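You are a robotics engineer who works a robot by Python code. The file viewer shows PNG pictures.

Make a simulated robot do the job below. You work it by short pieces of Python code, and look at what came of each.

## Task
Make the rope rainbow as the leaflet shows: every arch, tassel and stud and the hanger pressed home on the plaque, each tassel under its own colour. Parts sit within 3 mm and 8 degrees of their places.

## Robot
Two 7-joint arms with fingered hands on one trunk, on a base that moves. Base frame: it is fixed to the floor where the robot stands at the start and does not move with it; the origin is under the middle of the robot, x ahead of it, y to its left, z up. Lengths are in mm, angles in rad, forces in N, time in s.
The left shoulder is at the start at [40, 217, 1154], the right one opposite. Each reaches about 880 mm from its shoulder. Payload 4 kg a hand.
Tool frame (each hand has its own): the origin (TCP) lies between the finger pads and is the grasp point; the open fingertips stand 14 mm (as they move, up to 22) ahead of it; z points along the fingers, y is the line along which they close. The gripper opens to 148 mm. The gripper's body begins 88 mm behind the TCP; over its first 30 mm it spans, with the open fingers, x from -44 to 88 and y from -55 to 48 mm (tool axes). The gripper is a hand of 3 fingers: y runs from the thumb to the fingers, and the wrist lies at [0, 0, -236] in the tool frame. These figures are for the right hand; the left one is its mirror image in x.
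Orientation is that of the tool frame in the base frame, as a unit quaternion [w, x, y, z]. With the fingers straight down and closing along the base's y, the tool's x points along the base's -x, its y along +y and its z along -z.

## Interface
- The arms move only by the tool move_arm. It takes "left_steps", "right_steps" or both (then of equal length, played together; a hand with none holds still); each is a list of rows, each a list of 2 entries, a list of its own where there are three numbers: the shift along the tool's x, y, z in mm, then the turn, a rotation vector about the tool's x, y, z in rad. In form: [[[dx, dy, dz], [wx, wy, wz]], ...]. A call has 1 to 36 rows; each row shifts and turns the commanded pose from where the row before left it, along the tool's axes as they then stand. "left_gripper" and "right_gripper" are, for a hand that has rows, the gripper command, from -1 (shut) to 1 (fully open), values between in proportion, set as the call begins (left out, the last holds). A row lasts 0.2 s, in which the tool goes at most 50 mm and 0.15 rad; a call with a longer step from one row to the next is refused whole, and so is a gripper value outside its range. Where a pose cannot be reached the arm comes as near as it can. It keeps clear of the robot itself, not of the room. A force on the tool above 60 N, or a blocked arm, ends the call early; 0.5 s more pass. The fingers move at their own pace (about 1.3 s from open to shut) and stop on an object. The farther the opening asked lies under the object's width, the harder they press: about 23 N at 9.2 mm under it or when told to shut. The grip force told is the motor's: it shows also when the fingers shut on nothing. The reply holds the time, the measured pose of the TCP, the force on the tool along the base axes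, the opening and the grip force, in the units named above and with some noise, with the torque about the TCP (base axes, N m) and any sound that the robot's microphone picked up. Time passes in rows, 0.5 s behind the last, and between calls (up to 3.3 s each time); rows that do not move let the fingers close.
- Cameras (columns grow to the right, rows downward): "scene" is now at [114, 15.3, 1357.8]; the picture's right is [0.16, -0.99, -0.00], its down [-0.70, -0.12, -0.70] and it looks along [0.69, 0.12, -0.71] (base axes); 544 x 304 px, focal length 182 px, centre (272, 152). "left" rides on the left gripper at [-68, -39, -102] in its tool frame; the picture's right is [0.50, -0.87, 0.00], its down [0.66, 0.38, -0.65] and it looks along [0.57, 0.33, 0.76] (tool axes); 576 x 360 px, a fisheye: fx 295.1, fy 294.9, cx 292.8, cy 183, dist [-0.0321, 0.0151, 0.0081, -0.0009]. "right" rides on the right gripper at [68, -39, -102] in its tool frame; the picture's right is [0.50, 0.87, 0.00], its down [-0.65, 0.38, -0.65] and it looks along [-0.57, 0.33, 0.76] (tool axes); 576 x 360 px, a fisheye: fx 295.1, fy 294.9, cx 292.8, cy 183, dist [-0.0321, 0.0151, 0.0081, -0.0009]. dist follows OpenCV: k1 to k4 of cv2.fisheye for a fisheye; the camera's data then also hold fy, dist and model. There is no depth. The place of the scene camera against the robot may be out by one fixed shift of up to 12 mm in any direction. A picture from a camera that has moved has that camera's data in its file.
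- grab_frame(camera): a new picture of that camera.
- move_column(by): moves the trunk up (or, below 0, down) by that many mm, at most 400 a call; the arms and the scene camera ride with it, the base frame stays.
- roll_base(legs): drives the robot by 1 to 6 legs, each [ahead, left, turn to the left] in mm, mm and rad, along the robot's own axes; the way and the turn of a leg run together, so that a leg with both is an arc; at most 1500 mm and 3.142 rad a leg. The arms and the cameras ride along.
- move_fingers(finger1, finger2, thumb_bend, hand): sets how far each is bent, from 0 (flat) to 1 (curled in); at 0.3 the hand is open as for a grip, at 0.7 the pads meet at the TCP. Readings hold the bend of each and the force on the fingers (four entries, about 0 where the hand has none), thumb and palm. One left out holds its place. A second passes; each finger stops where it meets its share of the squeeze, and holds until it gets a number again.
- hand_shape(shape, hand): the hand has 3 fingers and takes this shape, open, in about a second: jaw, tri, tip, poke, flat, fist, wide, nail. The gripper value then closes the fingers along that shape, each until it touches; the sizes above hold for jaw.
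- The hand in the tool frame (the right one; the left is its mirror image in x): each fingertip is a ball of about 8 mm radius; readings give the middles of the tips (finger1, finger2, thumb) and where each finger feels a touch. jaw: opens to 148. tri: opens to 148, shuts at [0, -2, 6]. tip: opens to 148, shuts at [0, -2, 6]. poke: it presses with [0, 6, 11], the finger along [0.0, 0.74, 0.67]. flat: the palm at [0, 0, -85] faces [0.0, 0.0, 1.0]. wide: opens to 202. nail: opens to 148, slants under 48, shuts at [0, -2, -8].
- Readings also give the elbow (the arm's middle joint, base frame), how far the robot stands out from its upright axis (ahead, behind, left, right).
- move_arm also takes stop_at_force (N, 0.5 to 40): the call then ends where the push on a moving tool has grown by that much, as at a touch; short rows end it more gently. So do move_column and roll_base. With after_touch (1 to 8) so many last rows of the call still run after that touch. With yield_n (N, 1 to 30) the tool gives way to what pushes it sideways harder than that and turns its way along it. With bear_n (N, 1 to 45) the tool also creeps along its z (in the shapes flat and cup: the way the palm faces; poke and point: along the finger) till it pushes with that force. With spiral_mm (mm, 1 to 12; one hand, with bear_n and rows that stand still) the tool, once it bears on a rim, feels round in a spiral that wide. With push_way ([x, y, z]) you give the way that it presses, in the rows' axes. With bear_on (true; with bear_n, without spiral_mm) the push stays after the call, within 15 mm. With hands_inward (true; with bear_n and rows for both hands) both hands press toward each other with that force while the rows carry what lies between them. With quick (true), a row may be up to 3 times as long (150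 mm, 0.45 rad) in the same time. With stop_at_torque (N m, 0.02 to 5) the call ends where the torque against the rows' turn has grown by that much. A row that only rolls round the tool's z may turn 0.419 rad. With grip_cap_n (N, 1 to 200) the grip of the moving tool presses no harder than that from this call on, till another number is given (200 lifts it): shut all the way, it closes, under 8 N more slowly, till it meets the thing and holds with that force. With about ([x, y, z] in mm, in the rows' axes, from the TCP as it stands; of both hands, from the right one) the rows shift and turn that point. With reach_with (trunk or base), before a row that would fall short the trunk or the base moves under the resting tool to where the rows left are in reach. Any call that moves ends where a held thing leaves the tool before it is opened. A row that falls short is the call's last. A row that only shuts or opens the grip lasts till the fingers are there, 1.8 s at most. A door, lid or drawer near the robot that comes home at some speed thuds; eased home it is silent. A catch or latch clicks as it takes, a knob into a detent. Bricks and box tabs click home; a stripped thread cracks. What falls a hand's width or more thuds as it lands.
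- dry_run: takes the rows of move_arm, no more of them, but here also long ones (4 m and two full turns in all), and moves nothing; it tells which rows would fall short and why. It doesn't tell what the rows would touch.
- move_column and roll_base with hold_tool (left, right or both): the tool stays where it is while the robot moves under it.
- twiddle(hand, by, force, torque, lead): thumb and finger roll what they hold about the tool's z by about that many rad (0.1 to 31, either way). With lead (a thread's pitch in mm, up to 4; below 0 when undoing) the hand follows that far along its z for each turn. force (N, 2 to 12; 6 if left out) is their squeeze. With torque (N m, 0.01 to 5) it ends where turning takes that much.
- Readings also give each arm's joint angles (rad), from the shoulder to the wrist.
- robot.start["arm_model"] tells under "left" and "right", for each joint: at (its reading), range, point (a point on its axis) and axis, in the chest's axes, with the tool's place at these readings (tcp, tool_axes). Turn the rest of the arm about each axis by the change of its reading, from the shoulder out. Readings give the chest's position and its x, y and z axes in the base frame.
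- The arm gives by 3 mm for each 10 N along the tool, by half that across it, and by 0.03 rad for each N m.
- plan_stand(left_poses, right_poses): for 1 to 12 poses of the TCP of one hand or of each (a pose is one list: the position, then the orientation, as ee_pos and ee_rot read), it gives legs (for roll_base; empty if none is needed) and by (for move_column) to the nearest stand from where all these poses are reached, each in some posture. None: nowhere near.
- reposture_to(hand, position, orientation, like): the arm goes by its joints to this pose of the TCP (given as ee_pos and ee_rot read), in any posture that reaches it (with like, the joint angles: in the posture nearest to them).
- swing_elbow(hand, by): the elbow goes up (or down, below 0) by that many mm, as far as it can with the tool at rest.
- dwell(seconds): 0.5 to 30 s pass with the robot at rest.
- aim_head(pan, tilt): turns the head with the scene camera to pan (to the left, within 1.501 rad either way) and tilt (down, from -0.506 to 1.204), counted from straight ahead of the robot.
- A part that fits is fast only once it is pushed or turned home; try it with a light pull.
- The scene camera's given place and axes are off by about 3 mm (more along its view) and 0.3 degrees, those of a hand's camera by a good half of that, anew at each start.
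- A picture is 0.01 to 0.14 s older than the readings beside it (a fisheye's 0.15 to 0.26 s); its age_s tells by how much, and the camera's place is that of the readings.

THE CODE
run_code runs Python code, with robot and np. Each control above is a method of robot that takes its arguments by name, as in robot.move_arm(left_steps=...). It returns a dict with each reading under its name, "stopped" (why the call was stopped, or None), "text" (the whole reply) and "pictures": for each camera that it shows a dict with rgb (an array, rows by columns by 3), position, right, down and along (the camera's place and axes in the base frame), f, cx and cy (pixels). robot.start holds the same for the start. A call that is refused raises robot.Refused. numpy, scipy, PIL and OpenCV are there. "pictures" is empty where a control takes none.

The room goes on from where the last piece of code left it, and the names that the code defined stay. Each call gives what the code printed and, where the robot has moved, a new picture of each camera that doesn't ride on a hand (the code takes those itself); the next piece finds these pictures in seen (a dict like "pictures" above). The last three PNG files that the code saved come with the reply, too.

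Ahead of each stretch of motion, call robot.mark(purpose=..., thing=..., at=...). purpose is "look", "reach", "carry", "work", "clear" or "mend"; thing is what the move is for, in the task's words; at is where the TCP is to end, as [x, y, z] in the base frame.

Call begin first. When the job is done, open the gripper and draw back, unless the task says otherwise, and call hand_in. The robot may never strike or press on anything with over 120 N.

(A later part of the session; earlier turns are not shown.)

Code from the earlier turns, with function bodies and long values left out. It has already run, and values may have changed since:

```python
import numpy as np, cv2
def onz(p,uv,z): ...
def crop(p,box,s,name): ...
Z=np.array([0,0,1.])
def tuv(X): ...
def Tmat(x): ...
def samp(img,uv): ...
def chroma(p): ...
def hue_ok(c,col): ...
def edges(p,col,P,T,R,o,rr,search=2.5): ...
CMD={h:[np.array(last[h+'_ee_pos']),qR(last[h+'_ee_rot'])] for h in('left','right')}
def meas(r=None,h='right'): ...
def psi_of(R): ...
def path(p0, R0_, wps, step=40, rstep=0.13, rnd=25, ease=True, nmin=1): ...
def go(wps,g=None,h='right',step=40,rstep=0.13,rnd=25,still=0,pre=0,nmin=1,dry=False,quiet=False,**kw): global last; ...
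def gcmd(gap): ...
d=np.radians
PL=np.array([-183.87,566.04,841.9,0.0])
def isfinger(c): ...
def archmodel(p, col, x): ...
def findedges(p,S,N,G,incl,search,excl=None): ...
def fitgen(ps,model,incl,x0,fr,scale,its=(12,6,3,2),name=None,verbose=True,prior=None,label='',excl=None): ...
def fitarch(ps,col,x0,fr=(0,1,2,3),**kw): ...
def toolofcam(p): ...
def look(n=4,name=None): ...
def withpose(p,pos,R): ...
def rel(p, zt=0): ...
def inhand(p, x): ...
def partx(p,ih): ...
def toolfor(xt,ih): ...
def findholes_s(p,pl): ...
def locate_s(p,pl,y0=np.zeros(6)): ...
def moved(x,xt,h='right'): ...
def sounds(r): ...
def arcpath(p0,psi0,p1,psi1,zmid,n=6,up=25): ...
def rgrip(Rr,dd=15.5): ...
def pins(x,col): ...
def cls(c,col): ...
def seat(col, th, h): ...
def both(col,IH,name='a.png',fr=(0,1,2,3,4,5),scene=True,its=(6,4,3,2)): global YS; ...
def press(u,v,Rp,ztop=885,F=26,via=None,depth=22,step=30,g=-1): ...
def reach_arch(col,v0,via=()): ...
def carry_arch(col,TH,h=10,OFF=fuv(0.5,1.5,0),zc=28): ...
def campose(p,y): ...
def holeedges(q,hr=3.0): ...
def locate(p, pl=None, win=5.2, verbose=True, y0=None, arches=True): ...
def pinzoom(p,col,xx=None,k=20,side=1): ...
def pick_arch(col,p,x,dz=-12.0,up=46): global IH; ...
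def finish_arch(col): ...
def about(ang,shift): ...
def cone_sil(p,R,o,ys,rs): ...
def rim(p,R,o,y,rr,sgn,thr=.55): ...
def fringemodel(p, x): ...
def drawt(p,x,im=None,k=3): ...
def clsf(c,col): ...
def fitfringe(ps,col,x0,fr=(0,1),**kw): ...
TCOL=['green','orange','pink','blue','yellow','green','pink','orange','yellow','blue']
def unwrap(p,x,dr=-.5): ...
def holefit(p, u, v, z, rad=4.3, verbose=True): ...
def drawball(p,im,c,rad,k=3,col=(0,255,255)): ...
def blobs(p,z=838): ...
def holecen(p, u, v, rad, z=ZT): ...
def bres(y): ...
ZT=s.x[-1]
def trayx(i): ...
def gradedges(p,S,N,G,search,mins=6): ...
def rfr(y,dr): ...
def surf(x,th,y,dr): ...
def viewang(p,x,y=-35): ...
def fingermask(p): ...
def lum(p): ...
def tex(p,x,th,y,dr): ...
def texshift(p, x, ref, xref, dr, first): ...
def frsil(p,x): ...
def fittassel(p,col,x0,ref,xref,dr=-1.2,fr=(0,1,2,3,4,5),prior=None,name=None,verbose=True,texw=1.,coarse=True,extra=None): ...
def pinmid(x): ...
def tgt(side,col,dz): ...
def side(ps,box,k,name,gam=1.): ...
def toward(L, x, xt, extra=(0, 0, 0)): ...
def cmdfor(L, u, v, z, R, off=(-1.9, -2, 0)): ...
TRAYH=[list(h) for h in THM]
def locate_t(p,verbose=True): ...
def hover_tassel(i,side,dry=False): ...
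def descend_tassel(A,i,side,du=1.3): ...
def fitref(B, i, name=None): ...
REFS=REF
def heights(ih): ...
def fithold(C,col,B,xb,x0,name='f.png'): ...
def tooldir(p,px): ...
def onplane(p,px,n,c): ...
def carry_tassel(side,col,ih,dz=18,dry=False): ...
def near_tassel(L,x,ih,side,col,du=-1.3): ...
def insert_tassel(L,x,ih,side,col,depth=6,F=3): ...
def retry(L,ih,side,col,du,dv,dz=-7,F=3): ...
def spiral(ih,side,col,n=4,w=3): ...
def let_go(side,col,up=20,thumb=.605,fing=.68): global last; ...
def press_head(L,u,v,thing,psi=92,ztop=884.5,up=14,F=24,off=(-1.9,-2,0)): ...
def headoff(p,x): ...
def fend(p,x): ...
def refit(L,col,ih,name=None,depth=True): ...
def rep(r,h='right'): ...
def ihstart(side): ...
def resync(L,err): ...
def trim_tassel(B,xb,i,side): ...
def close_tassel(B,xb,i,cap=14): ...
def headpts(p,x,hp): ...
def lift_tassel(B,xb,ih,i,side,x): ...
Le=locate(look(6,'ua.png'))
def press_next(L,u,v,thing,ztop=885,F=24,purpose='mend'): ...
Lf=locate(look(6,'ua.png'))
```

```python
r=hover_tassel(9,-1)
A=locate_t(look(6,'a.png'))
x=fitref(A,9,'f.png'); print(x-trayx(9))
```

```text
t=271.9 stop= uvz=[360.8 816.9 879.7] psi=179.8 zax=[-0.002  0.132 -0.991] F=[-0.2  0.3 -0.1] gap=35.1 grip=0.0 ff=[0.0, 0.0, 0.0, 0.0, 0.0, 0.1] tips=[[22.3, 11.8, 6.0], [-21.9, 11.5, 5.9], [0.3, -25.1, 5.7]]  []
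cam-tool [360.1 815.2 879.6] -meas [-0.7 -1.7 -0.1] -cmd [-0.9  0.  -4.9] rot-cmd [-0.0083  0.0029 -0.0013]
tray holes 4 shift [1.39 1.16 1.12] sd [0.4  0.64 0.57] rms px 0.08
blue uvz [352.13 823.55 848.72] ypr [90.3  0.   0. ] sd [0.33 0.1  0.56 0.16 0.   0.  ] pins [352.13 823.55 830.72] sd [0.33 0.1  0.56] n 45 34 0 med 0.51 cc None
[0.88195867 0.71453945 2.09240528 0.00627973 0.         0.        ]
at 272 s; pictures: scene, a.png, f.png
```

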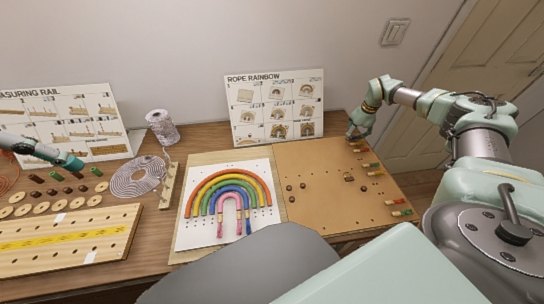

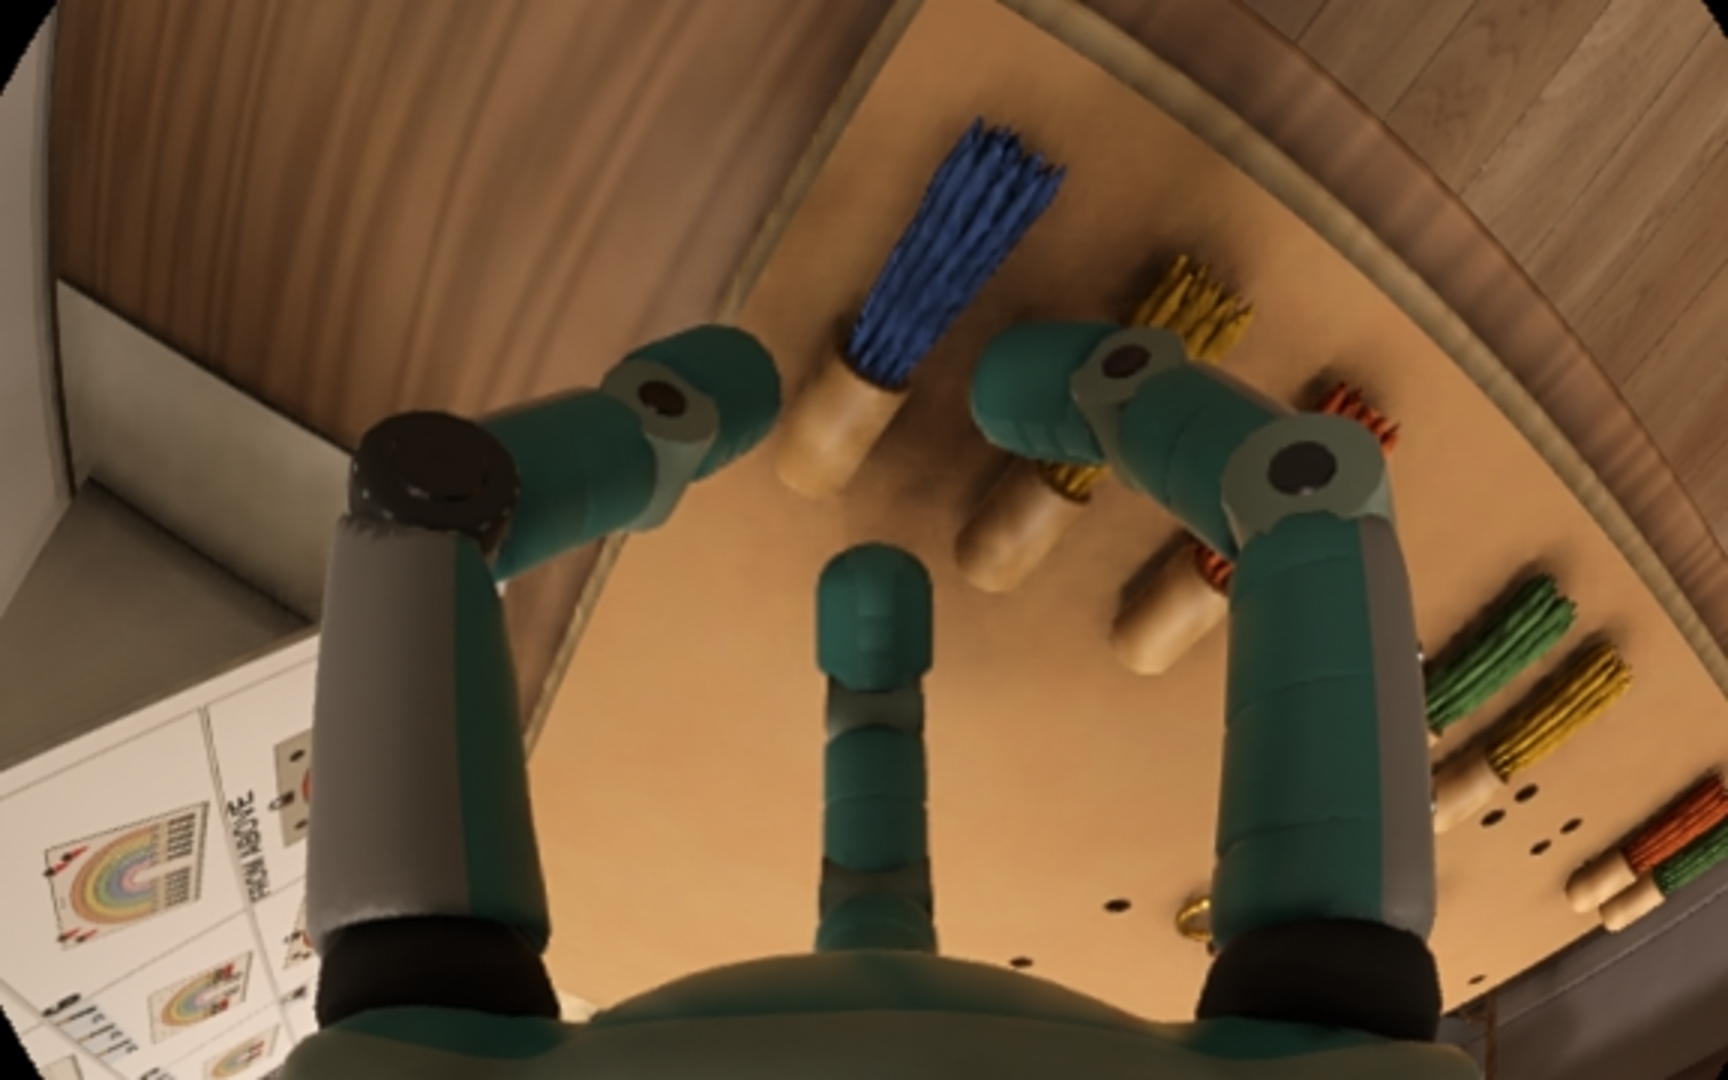

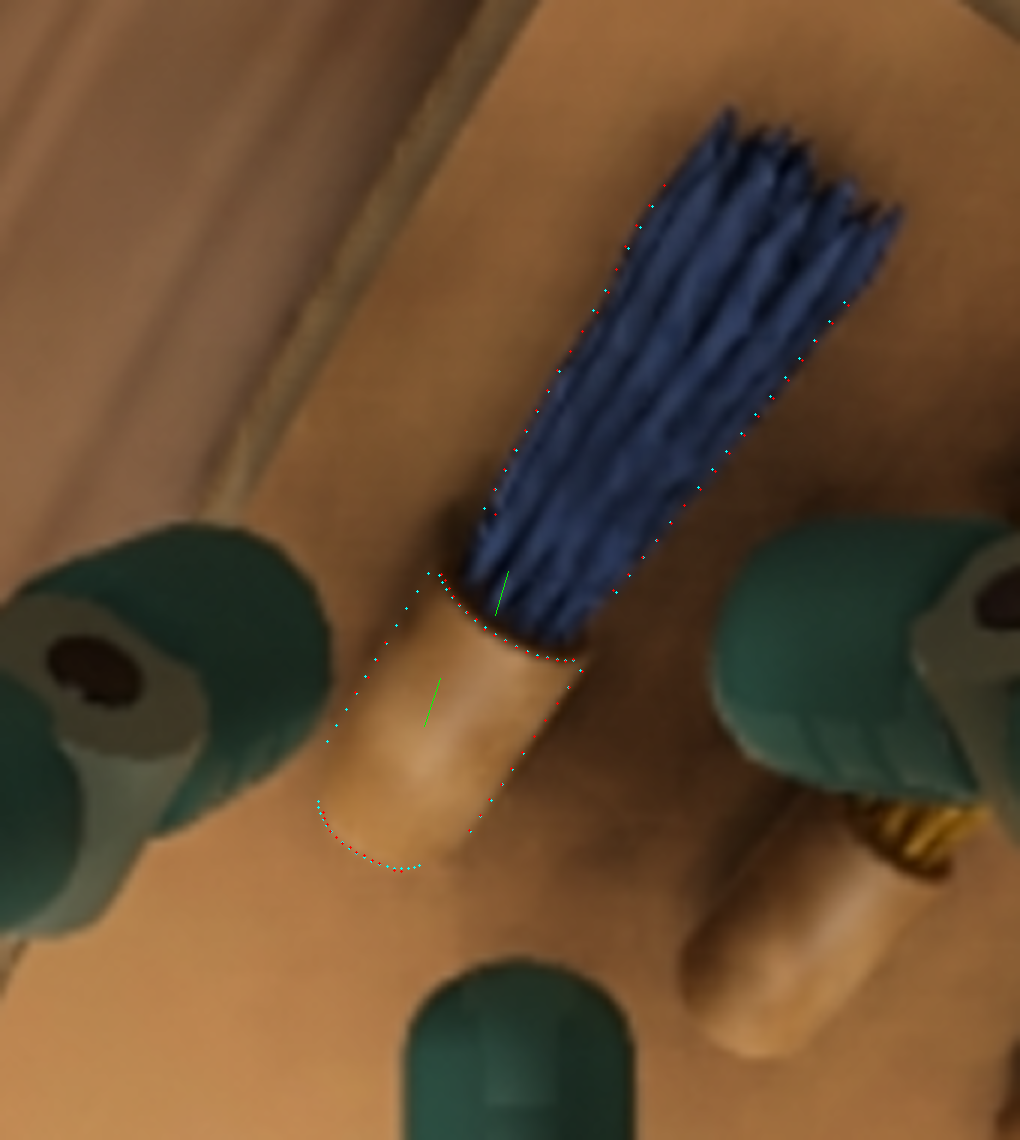

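```python
for i in (9,8,7):
    try:
        x=fitref(A,i); print(i,(x-trayx(i))[:3].round(2))
    except Exception as e: print(i,e)
# tray edge
for px in [(920,0),(740,290),(600,570),(530,720)]:
    print(px,tuv(onz(A,np.array(px)/3,ZT)).round(1) if True else '')
for px in [(890,0),(715,300),(575,620)]:
    print(px,tuv(onz(A,np.array(px)/3,ZT)).round(1))
print(TRAYH)
```

```text
blue uvz [352.13 823.55 848.72] ypr [90.3  0.   0. ] sd [0.33 0.1  0.56 0.16 0.   0.  ] pins [352.13 823.55 830.72] sd [0.33 0.1  0.56] n 45 34 0 med 0.51 cc None
9 [0.88 0.71 2.09]
yellow uvz [351.   783.14 846.57] ypr [89.9  0.   0. ] sd [0.21 0.17 0.34 0.27 0.   0.  ] pins [351.   783.14 828.57] sd [0.21 0.17 0.34] n 42 6 0 med 0.35 cc None
8 [-0.25  0.3  -0.06]
orange uvz [351.23 743.35 847.  ] ypr [89.7  0.   0. ] sd [0.3  0.38 0.5  0.46 0.   0.  ] pins [351.23 743.35 829.  ] sd [0.3  0.38 0.5 ] n 41 0 0 med 0.41 cc None
7 [-0.02  0.51  0.37]
(920, 0) [[422.  848.8 838.6]]
(740, 290) [[360.4 850.2 838.6]]
(600, 570) [[280.5 850.7 838.6]]
(530, 720) [[211.  852.4 838.6]]
(890, 0) [[419.6 852.9 838.6]]
(715, 300) [[356.1 853.5 838.6]]
(575, 620) [[260.5 851.4 838.6]]
[[np.float64(295.0023741337444), np.float64(662.9513260160202)], [np.float64(242.87004059208448), np.float64(663.0437199998904)], [np.float64(190.66299583557935), np.float64(663.1350625634537)], [np.float64(130.48404961144848), np.float64(663.2521749401999)], [np.float64(78.17666301205122), np.float64(663.3037399350411)], [np.float64(269.35635453353325), np.float64(458.02768332678085)], [np.float64(217.33726402192872), np.float64(458.1006846683277)], [np.float64(105.26691573633454), np.float64(458.3226323680888)], [53.1, 458.4], [np.float64(344.24638613289426), np.float64(542.8497315607369)], [np.float64(358.2463596409731), np.float64(542.8340514541102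)]]
at 272 s; pictures: none, as the robot has not moved
```

```python
B,xb=descend_tassel(A,9,-1,du=1.0)
xb=fitref(B,9,'f.png'); print(xb-trayx(9)); print((fitref(B,8)-trayx(8))[:3])
```

```text
t=273.7 stop= uvz=[360.8 813.6 860.3] psi=179.8 zax=[-0.003  0.136 -0.991] F=[-0.8 -0.1 -0.4] gap=35.1 grip=0.0 ff=[0.0, 0.1, 0.0, 0.0, 0.0, 0.1] tips=[[22.3, 11.8, 6.0], [-21.9, 11.5, 5.9], [0.3, -25.1, 5.7]]  []
cam-tool [359.7 813.7 860. ] -meas [-1.1  0.1 -0.3] -cmd [-0.7  0.3 -4.2] rot-cmd [-0.0104  0.0066 -0.0047]
tray holes 3 shift [0.22 0.43 1.47] sd [0.41 0.64 0.6 ] rms px 0.04
blue uvz [351.94 823.34 847.75] ypr [90.2  0.   0. ] sd [0.31 0.1  0.47 0.15 0.   0.  ] pins [351.94 823.34 829.75] sd [0.31 0.1  0.47] n 44 34 0 med 0.5 cc None
in hand [-8.11 -7.3  14.8 ] want [-8.7 -6.2 14.8]
blue uvz [351.94 823.34 847.75] ypr [90.2  0.   0. ] sd [0.31 0.1  0.47 0.15 0.   0.  ] pins [351.94 823.34 829.75] sd [0.31 0.1  0.47] n 44 34 0 med 0.5 cc None
[0.69077659 0.49980025 1.12264653 0.00529671 0.         0.        ]
yellow uvz [351.11 783.17 846.26] ypr [89.8  0.   0. ] sd [0.28 0.18 0.41 0.35 0.   0.  ] pins [351.11 783.17 828.26] sd [0.28 0.18 0.41] n 45 4 0 med 0.46 cc None
[-0.14073117  0.33183415 -0.36744464]
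at 274 s; pictures: scene, f.png
```

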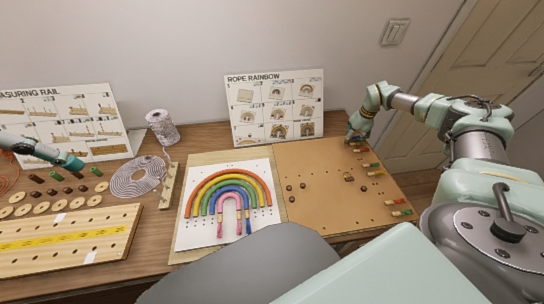

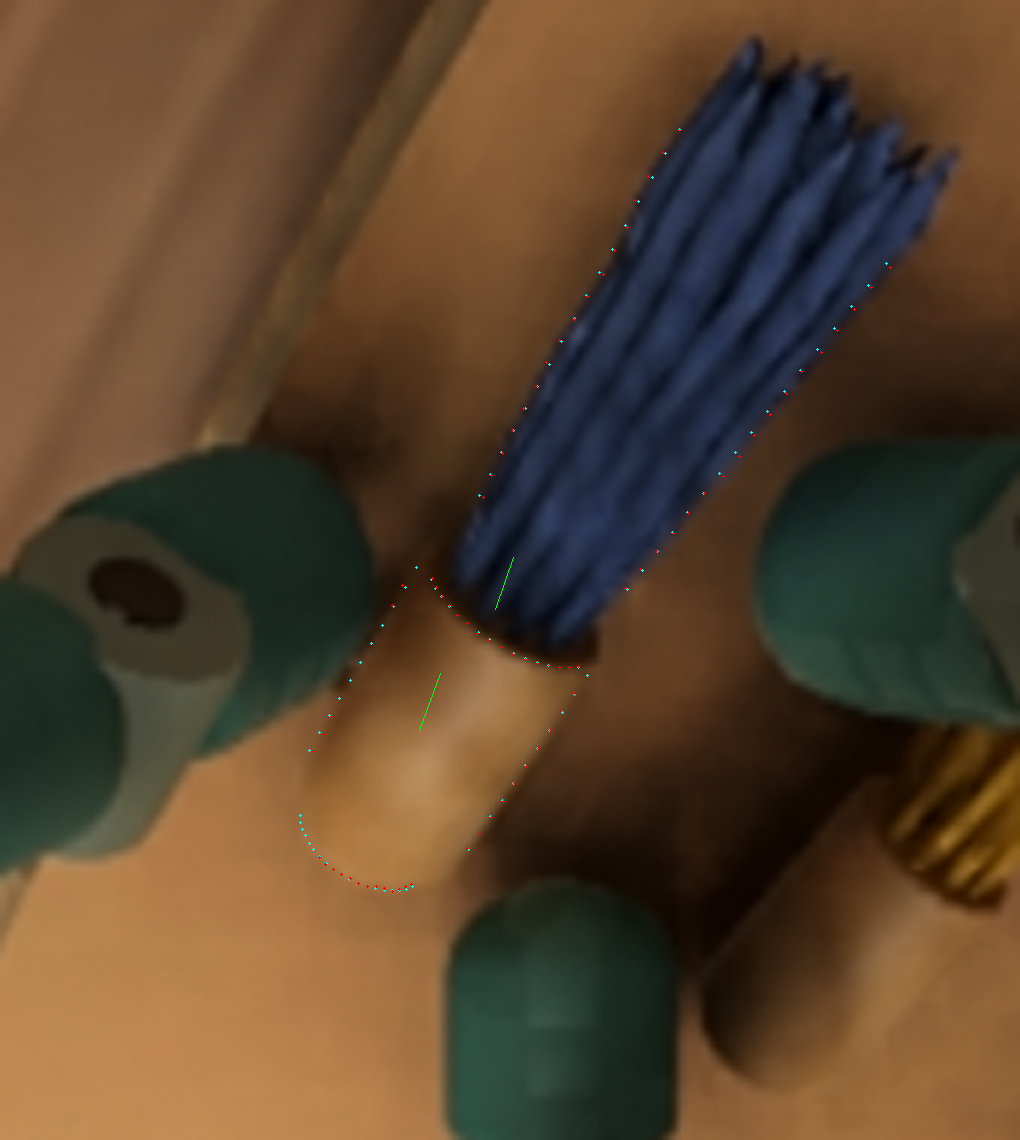

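```python
def fitref2(B,i,name=None,z=None):
    x0=trayx(i); 
    if z is not None: x0[2]=z
    return fittassel(B,TCOL[i],x0,*REFS,coarse=False,texw=0,fr=(0,1,3),prior=[20,20,.4,.01,1,1],name=name)
xb=fitref2(B,9,z=846.7); print(inhand(B,xb)[0])
P,R=toolfor(xb,ihstart(-1)); tp,Rt=toolofcam(B); c,Rc=CMD['right']; dl=P-tp; print(tuv(dl))
r=go([(c+dl*.9,Rc)],step=3,stop_at_force=4,still=1)
if r['stopped']: CMD['right'][1]=Rc
B=locate_t(look(8)); xy=fitref(B,8); xb=fitref2(B,9,z=846.63+.5*(xy[2]-846.63)+.2); print('in hand',inhand(B,xb)[0].round(2))
```

```text
blue uvz [351.26 823.16 846.7 ] ypr [90.3  0.   0. ] sd [0.06 0.06 0.   0.15 0.   0.  ] pins [351.26 823.16 828.7 ] sd [0.06 0.06 0.  ] n 44 33 0 med 0.55 cc None
[-8.78782378 -6.96621407 15.81933203]
[-0.04932063  0.94416805 -0.9011504 ]
t=274.3 stop= uvz=[360.1 814.3 860.3] psi=179.7 zax=[-0.001  0.135 -0.991] F=[-0.7 -0.5  0.7] gap=35.1 grip=0.0 ff=[0.4, 0.1, 0.0, 0.0, 0.1, 0.0] tips=[[22.3, 11.8, 6.0], [-21.9, 11.5, 5.9], [0.3, -25.1, 5.7]]  []
cam-tool [358.9 816.  859.5] -meas [-1.2  1.7 -0.8] -cmd [-1.5  1.7 -3.8] rot-cmd [-0.0111  0.0058 -0.0054]
tray holes 3 shift [ 1.56 -2.34  1.8 ] sd [0.4  0.6  0.57] rms px 0.02
yellow uvz [351.34 783.41 846.48] ypr [89.9  0.   0. ] sd [0.25 0.16 0.34 0.34 0.   0.  ] pins [351.34 783.41 828.48] sd [0.25 0.16 0.34] n 41 4 0 med 0.49 cc None
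blue uvz [351.37 823.36 846.76] ypr [90.2  0.   0. ] sd [0.06 0.06 0.   0.14 0.   0.  ] pins [351.37 823.36 828.76] sd [0.06 0.06 0.  ] n 44 34 0 med 0.41 cc None
in hand [-9.1  -7.69 15.78]
at 274 s; pictures: scene
```

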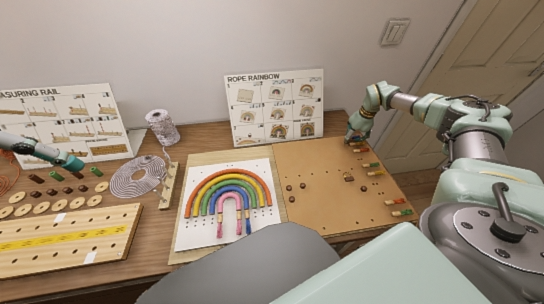

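```python
C,xc,IH=close_tassel(B,xb,9)
```

```text
t=276.3 stop= uvz=[360.1 814.1 860.6] psi=179.7 zax=[-0.001  0.135 -0.991] F=[1.8 0.9 0.7] gap=16.5 grip=13.7 ff=[11.5, 0.0, 0.0, 0.1, 11.9, 0.0] tips=[[5.0, 6.3, 4.9], [-6.8, 6.6, 1.9], [-0.3, -20.3, 5.8]]  []
[[3.0, 2.7, 4.7], None, [0.7, -16.3, 8.8]] [0.71, 0.71, 0.63]
cam-tool [360.1 813.5 860.3] -meas [ 0.  -0.6 -0.3] -cmd [-0.3 -0.8 -3.1] rot-cmd [-0.0112  0.0051 -0.0033]
tray holes 3 shift [0.22 0.85 0.31] sd [0.39 0.63 0.54] rms px 0.03
coarse roll [0.86 1.5 ]
blue uvz [348.77 823.59 846.34] ypr [83.9 -0.7  1.3] sd [0.24 0.08 0.32 0.15 0.41 0.64] pins [348.96 823.16 828.35] sd [0.35 0.24 0.32] n 26 28 18 med 0.39 cc 0.85
in hand [-11.66  -7.25  15.36] tips [[-13.7, -16.3, 1.9], [-15.6, -4.7, 4.9], [12.1, -8.3, 5.3]]
at 276 s; pictures: scene, f.png
```

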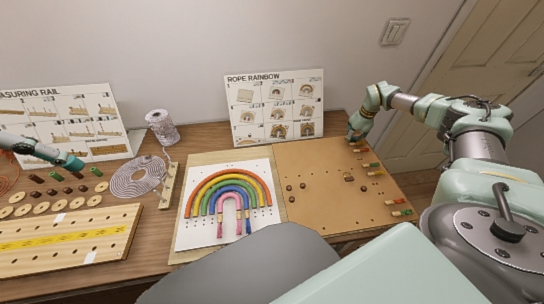

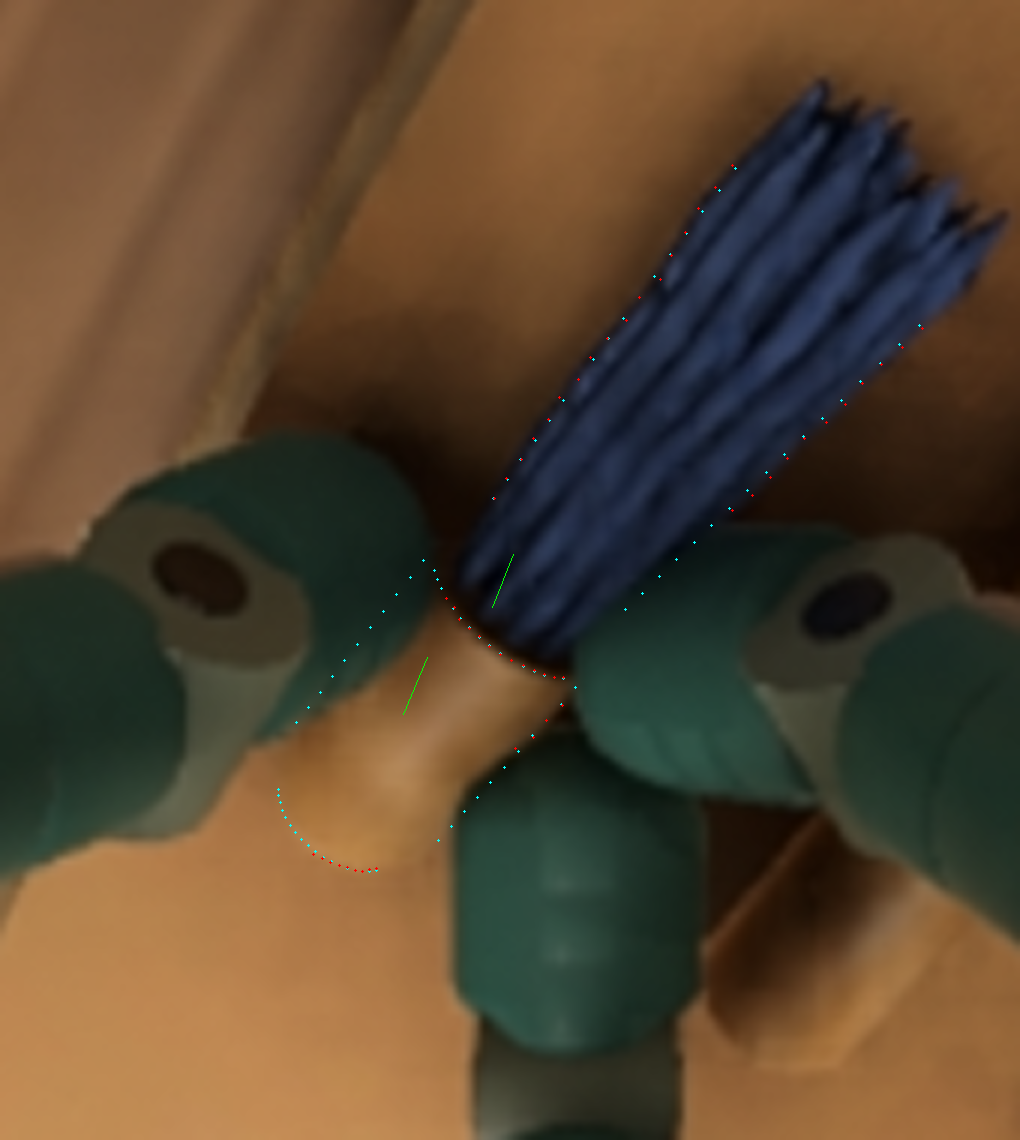

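```python
D,xd,IH=lift_tassel(B,xb,IH,9,-1,xc)
P,R=toolfor(tgt(-1,'blue',4),IH); print(tuv(P),tuv(R[:,2]).round(3),np.degrees(psi_of(R)))
carry_tassel(-1,'blue',IH,dry=True)
```

```text
t=278.0 stop= uvz=[359.8 814.5 874.2] psi=179.7 zax=[-0.001  0.135 -0.991] F=[-0.2 -0.5 -0.2] gap=16.4 grip=14.3 ff=[12.2, 0.0, 0.0, 0.1, 11.2, 0.0] tips=[[4.4, 4.8, 5.5], [-7.1, 4.7, 3.0], [-0.3, -20.3, 5.8]]  []
[[3.1, 1.6, 4.7], None, [0.0, -16.2, 8.2]]
cam-tool [360.4 815.6 875.6] -meas [0.6 1.1 1.4] -cmd [-1.4  1.1 -2.8] rot-cmd [-0.0108  0.008  -0.0039]
tray holes 3 shift [ 0.6  -0.67  0.21] sd [0.44 0.74 0.62] rms px 0.06
coarse roll [0.88 0.  ]
blue uvz [349.77 824.46 861.2 ] ypr [82.6 -3.4  1.8] sd [0.28 0.08 0.36 0.14 0.49 0.65] pins [350.74 823.77 843.24] sd [0.41 0.23 0.36] n 19 28 17 med 0.38 cc 0.86
in hand [-11.43  -7.57  15.71] tips [[-12.2, -15.7, 1.0], [-14.0, -4.5, 4.1], [11.8, -8.1, 5.3]]
[-248.42065027  523.62041908  867.37134997] [ 0.165  0.078 -0.983] 96.69923020325304
19 every row is in reach
right fingertips at the last pose, as now bent (base frame): [[416.0, 398.0, 875.0], [427.0, 403.0, 878.0], [431.0, 377.0, 879.0]]
at 278 s; pictures: scene, f.png
```

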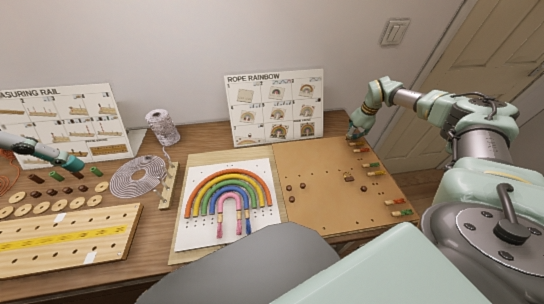

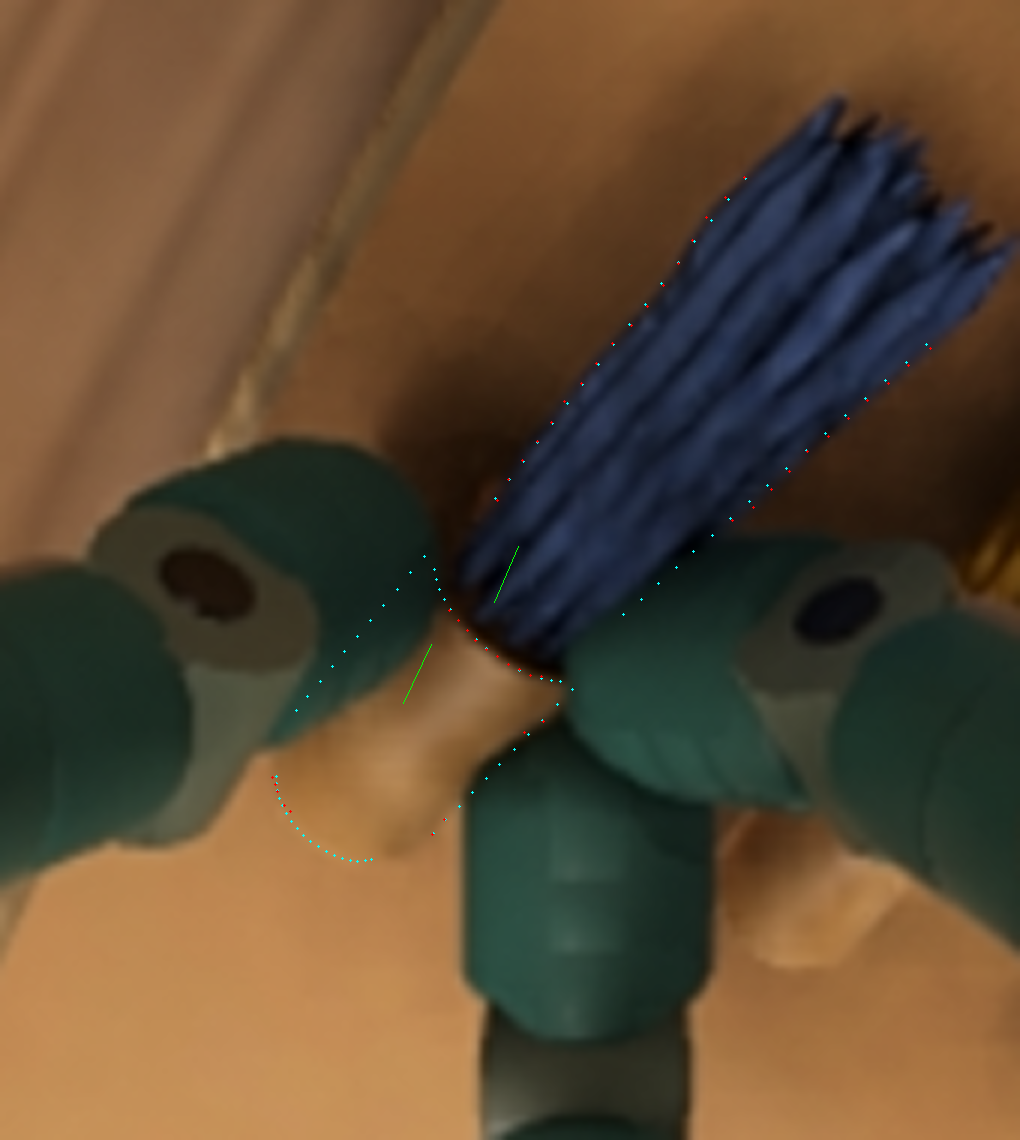

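```python
La,xA,IH2=carry_tassel(-1,'blue',IH)
print('no depth:'); x0=refit(La,'blue',IH,depth=False); print(inhand(La,x0)[0],IH2[0],IH[0])
crop(La,(0,0,576,360),3,'a.png')
```

```text
t=283.4 stop= uvz=[-248.5  522.8  881.3] psi=96.7 zax=[ 0.165  0.07  -0.984] F=[-0.4 -0.1  0. ] gap=16.1 grip=13.5 ff=[13.2, 0.0, 0.0, 0.1, 11.6, 0.0] tips=[[3.8, 3.8, 5.5], [-5.9, 4.9, 1.9], [-0.3, -20.3, 5.8]]  []
cam-tool [-248.4  522.9  882.7] -meas [0.1 0.1 1.4] -cmd [-0.5  0.8  0.4] rot-cmd [-0.0064  0.0007 -0.0021]
locate holes 7 arch pts [63, 142, 198, 217, 229] shift [-0.79  0.56 -0.38] rot [-0.0022  0.0017  0.0024] sd [0.14 0.25 0.16] med px 0.11
blue uvz [-240.5   537.88  867.04] ypr [ 1.3 -0.5  0.1] change [ 0.51  1.43 -1.62] 1.23 edges [(1, np.float64(-0.67)), (5, np.float64(1.73)), (18, np.float64(-0.01))]
no depth:
blue uvz [-240.15  536.22  868.66] ypr [ 1.1 -0.5  0.1] change [ 0.87 -0.23  0.  ] 1.1 edges [(1, np.float64(-0.69)), (8, np.float64(0.76)), (17, np.float64(0.23))]
[-11.0949698   -8.39206115  15.83061977] [-12.70617812  -7.96614571  17.48589063] [-11.43172336  -7.57101479  15.70577849]
at 283 s; pictures: scene, f.png, a.png
```

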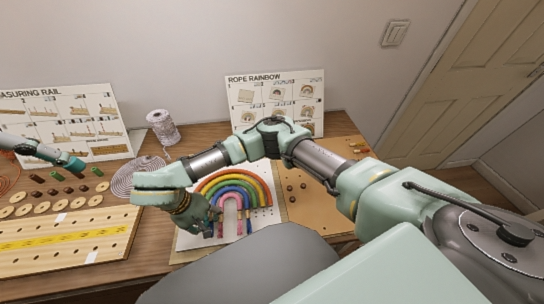

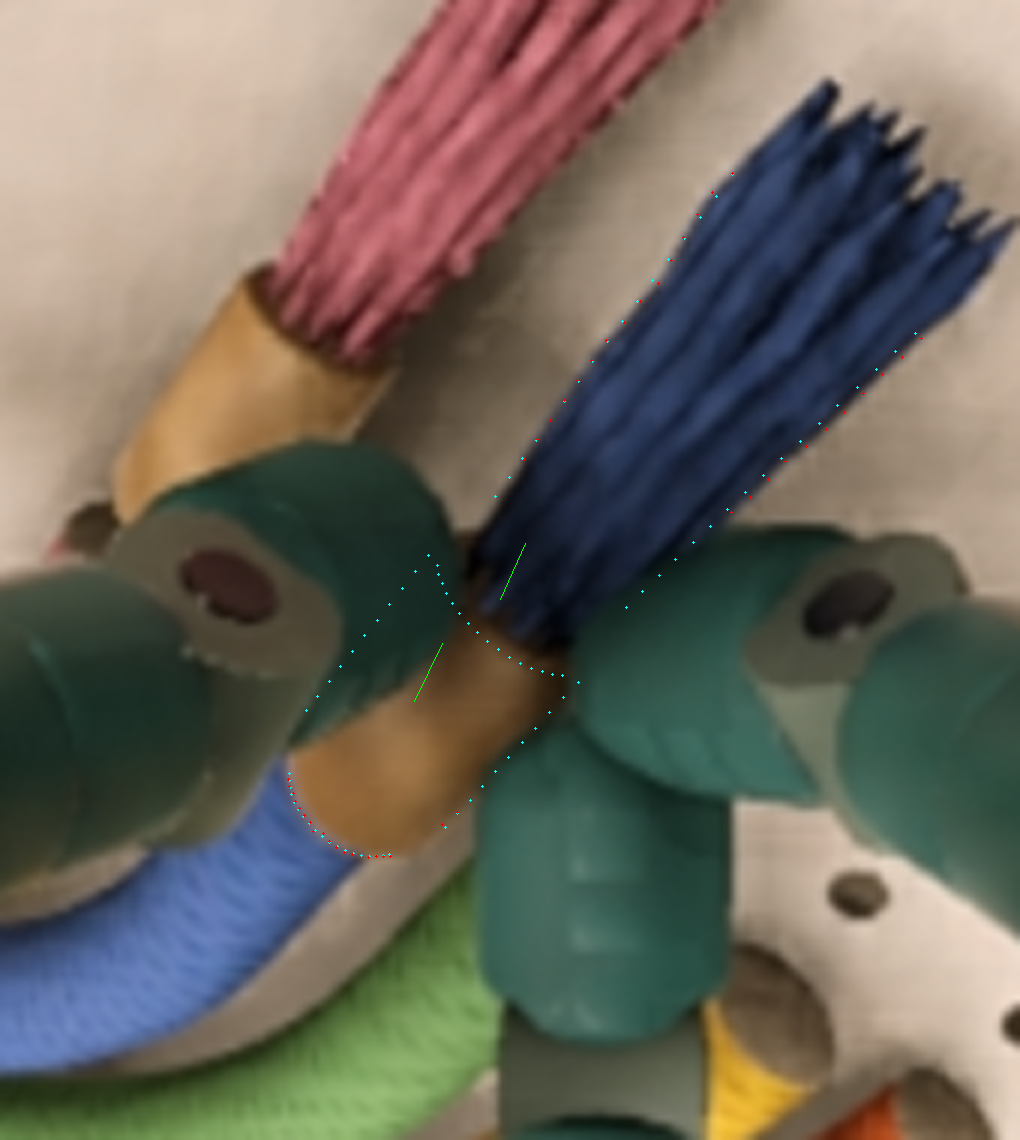

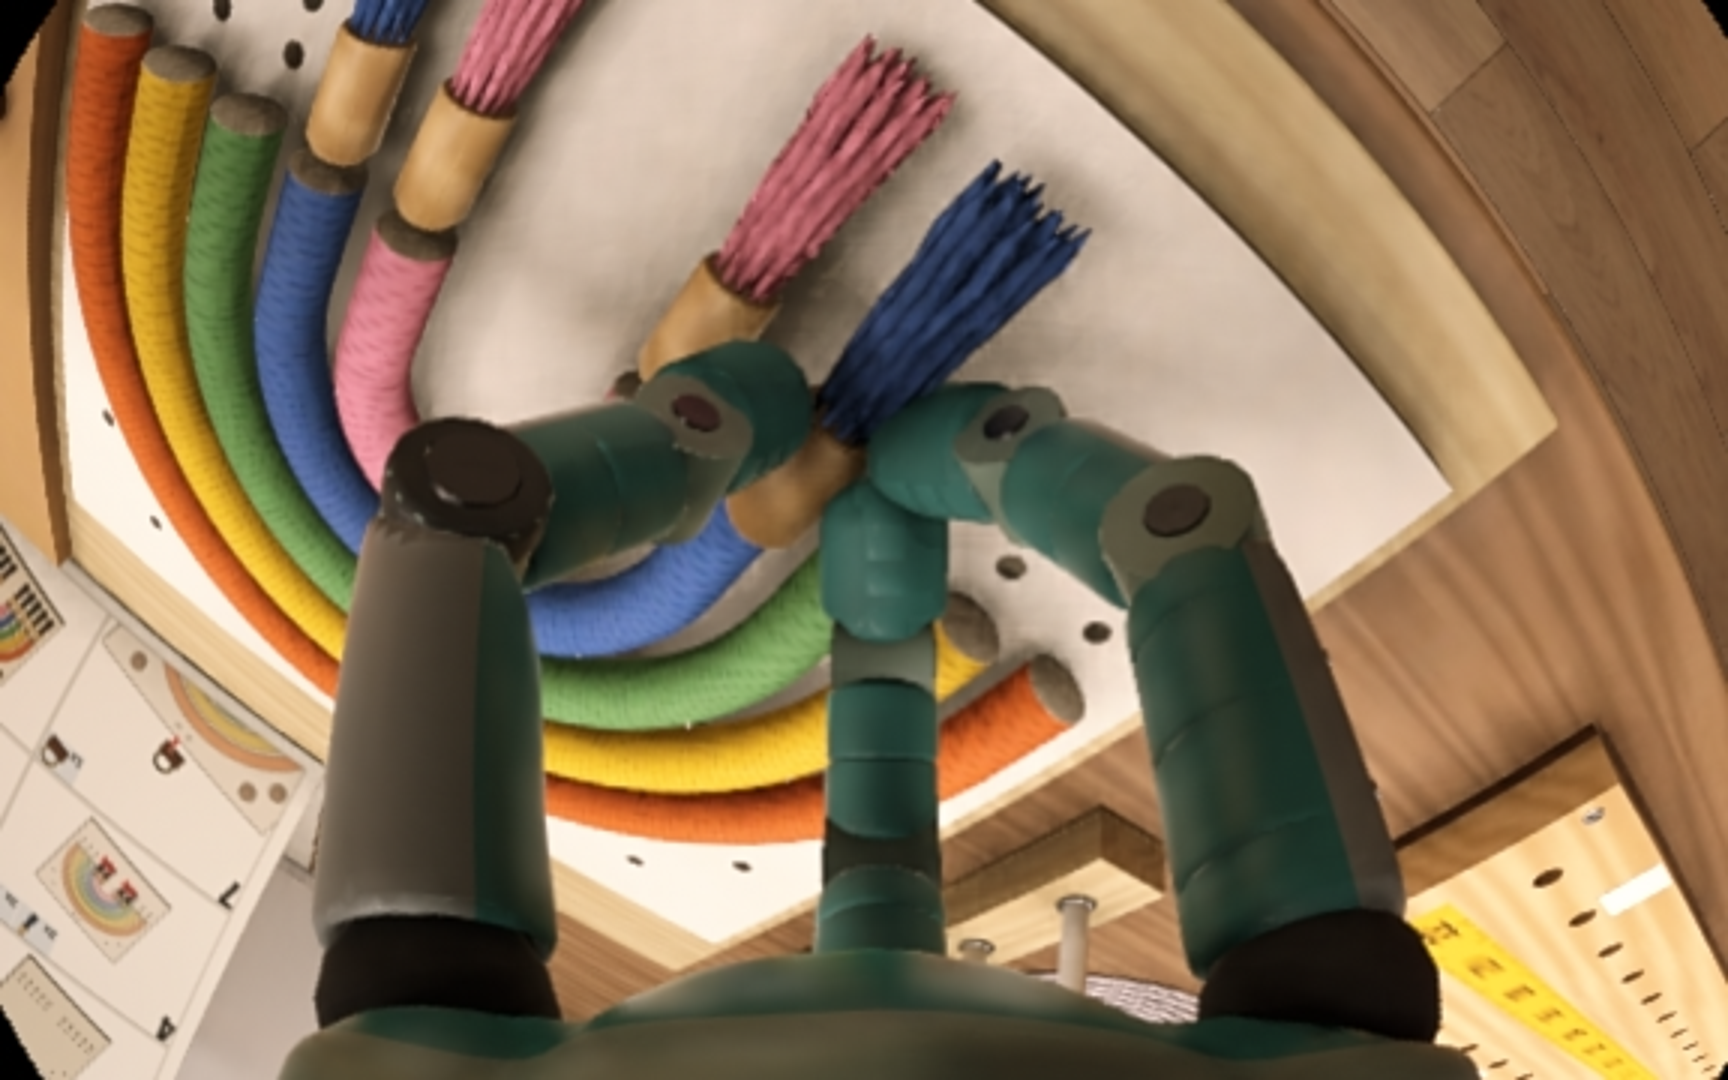

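```python
x1=fittassel(La,'blue',x0,D,xd,coarse=True,name='f.png',refcol='blue'); print(inhand(La,x1)[0].round(2))
x2=fittassel(La,'blue',x0,B,xb,coarse=True,refcol='blue'); print(inhand(La,x2)[0].round(2))
print('fend',fend(B,xb)[0],fend(D,xd)[0],fend(La,x0)[0],fend(La,x1)[0],fend(La,x2)[0])
print(tgt(-1,'blue',10))
side([D,La],(220,40,390,230),5,'s.png') if callable(side) else None
```

```text
blue uvz [-240.22  535.96  868.97] ypr [1.  0.5 5.7] sd [0.11 0.42 0.53 0.14 0.44 0.76] pins [-242.01  536.09  851.06] sd [0.26 0.53 0.53] n 26 28 17 med 0.48 cc 0.69
[-10.86  -8.35  15.49]
blue uvz [-240.35  536.56  868.31] ypr [1.  0.3 5.5] sd [0.1  0.37 0.47 0.14 0.42 0.75] pins [-242.07  536.63  850.39] sd [0.26 0.47 0.47] n 26 28 16 med 0.47 cc 0.75
[-11.44  -8.18  16.17]
fend -59.593560741203945 -59.81692941269089 -58.77835699059089 -58.348830062894244 -58.88120792728019
[-239.87  537.04  859.9     0.      0.      0.  ]
at 283 s; pictures: f.png, s.png
```

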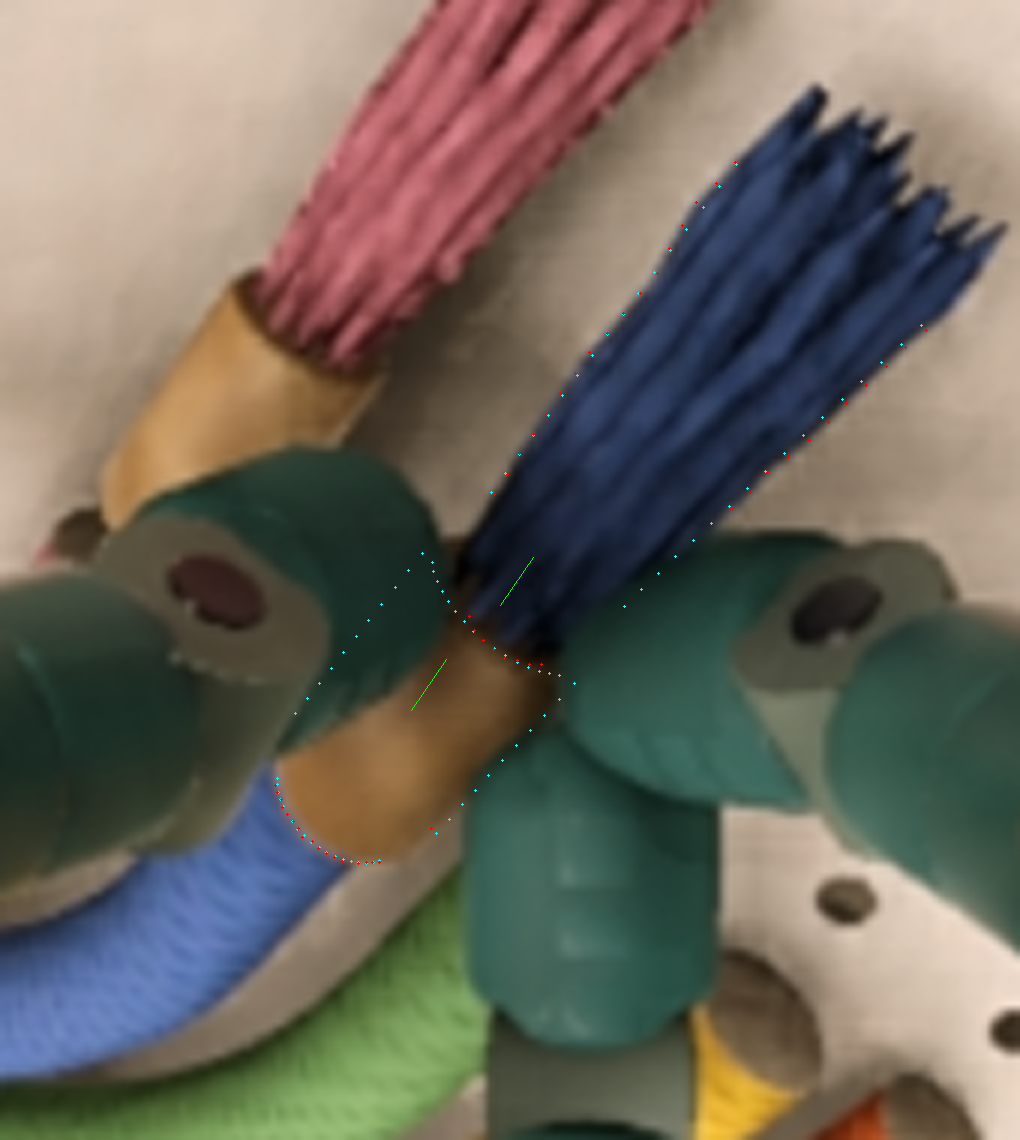

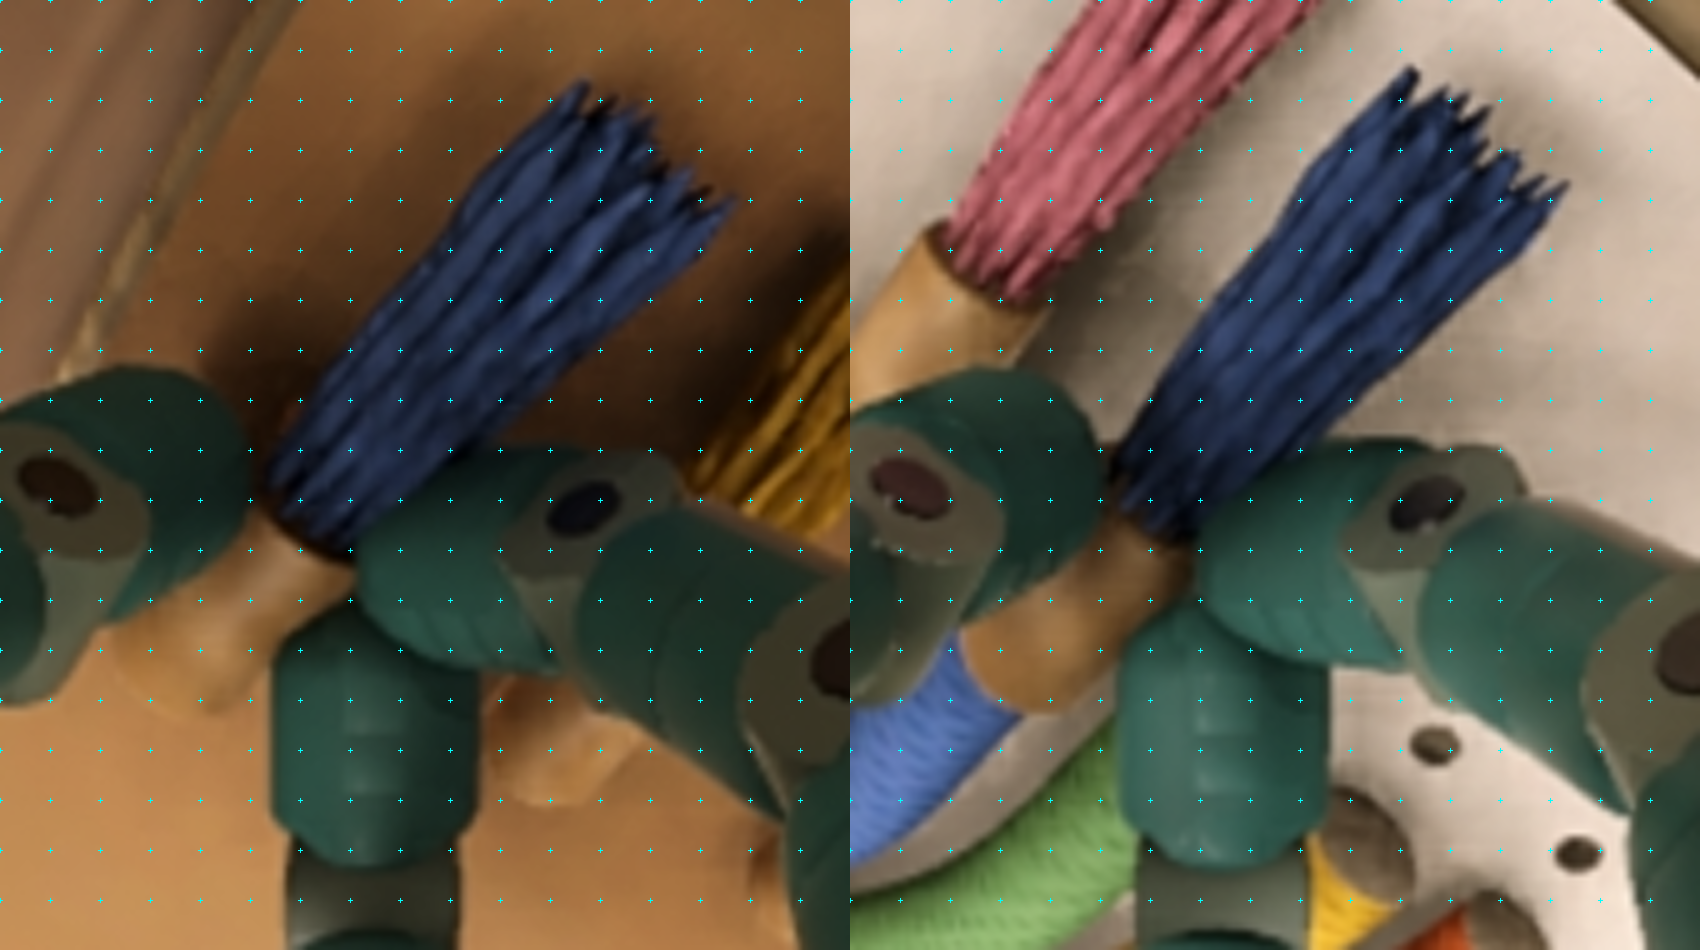

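```python
refit_old=refit
def refit(L,col,ih,name=None,depth=True):
    x0=partx(L,ih)
    x=fittassel(L,col,x0,*HREF,coarse=False,name=name,refcol=col,prior=[20,20,1.0,.5,.06,.3])
    print('   change',(x-x0)[:3].round(2),np.degrees((x-x0)[3:]).round(1),'edges',headoff(L,x)); return x
xA=np.array([-240.3,536.4,868.5,d(1.0),d(.3),d(5.2)]); xA=fittassel(La,'blue',xA,B,xb,coarse=False,texw=0,fr=(0,1,3),refcol='blue')
HREF=(La,xA.copy()); IH2=inhand(La,xA); print(heights(IH2))
Lb,xB,IH2=near_tassel(La,xA,IH2,-1,'blue',du=-1.0)
```

```text
blue uvz [-240.28  536.34  868.5 ] ypr [0.9 0.3 5.2] sd [0.1  0.08 0.   0.16 0.   0.  ] pins [-241.91  536.41  850.57] sd [0.1  0.08 0.  ] n 25 28 0 med 0.4 cc None
[[-12.4, -14.7, 0.5], [-15.4, -5.4, 4.0], [10.4, -8.1, 6.5]]
t=284.9 stop= uvz=[-249.7  523.9  874.9] psi=95.9 zax=[ 0.258  0.068 -0.964] F=[ 0.6 -0.4  0.6] gap=16.0 grip=14.2 ff=[12.6, 0.0, 0.0, 0.1, 11.1, 0.1] tips=[[4.8, 5.1, 5.1], [-5.9, 4.9, 1.9], [-0.3, -20.3, 5.8]]  []
cam-tool [-250.3  525.2  874.5] -meas [-0.6  1.2 -0.4] -cmd [-0.4  2.1 -1. ] rot-cmd [-0.0001 -0.0033 -0.0021]
locate holes 6 arch pts [61, 149, 193, 208, 207] shift [0.17 0.67 0.54] rot [-0.0031  0.0015  0.0015] sd [0.15 0.24 0.18] med px 0.1
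blue uvz [-239.73  538.54  862.1 ] ypr [ 0.4  1.  -0. ] sd [0.08 0.23 0.31 0.12 0.37 0.63] pins [-239.72  538.84  844.1 ] sd [0.23 0.34 0.3 ] n 28 28 16 med 0.34 cc 0.87
   change [-0.06 -0.   -0.  ] [0.4 0.6 0.2] edges [(1, np.float64(-0.81)), (8, np.float64(0.4)), (17, np.float64(0.09))]
  off [0.15 1.8  2.2 ]
at 285 s; pictures: scene
```

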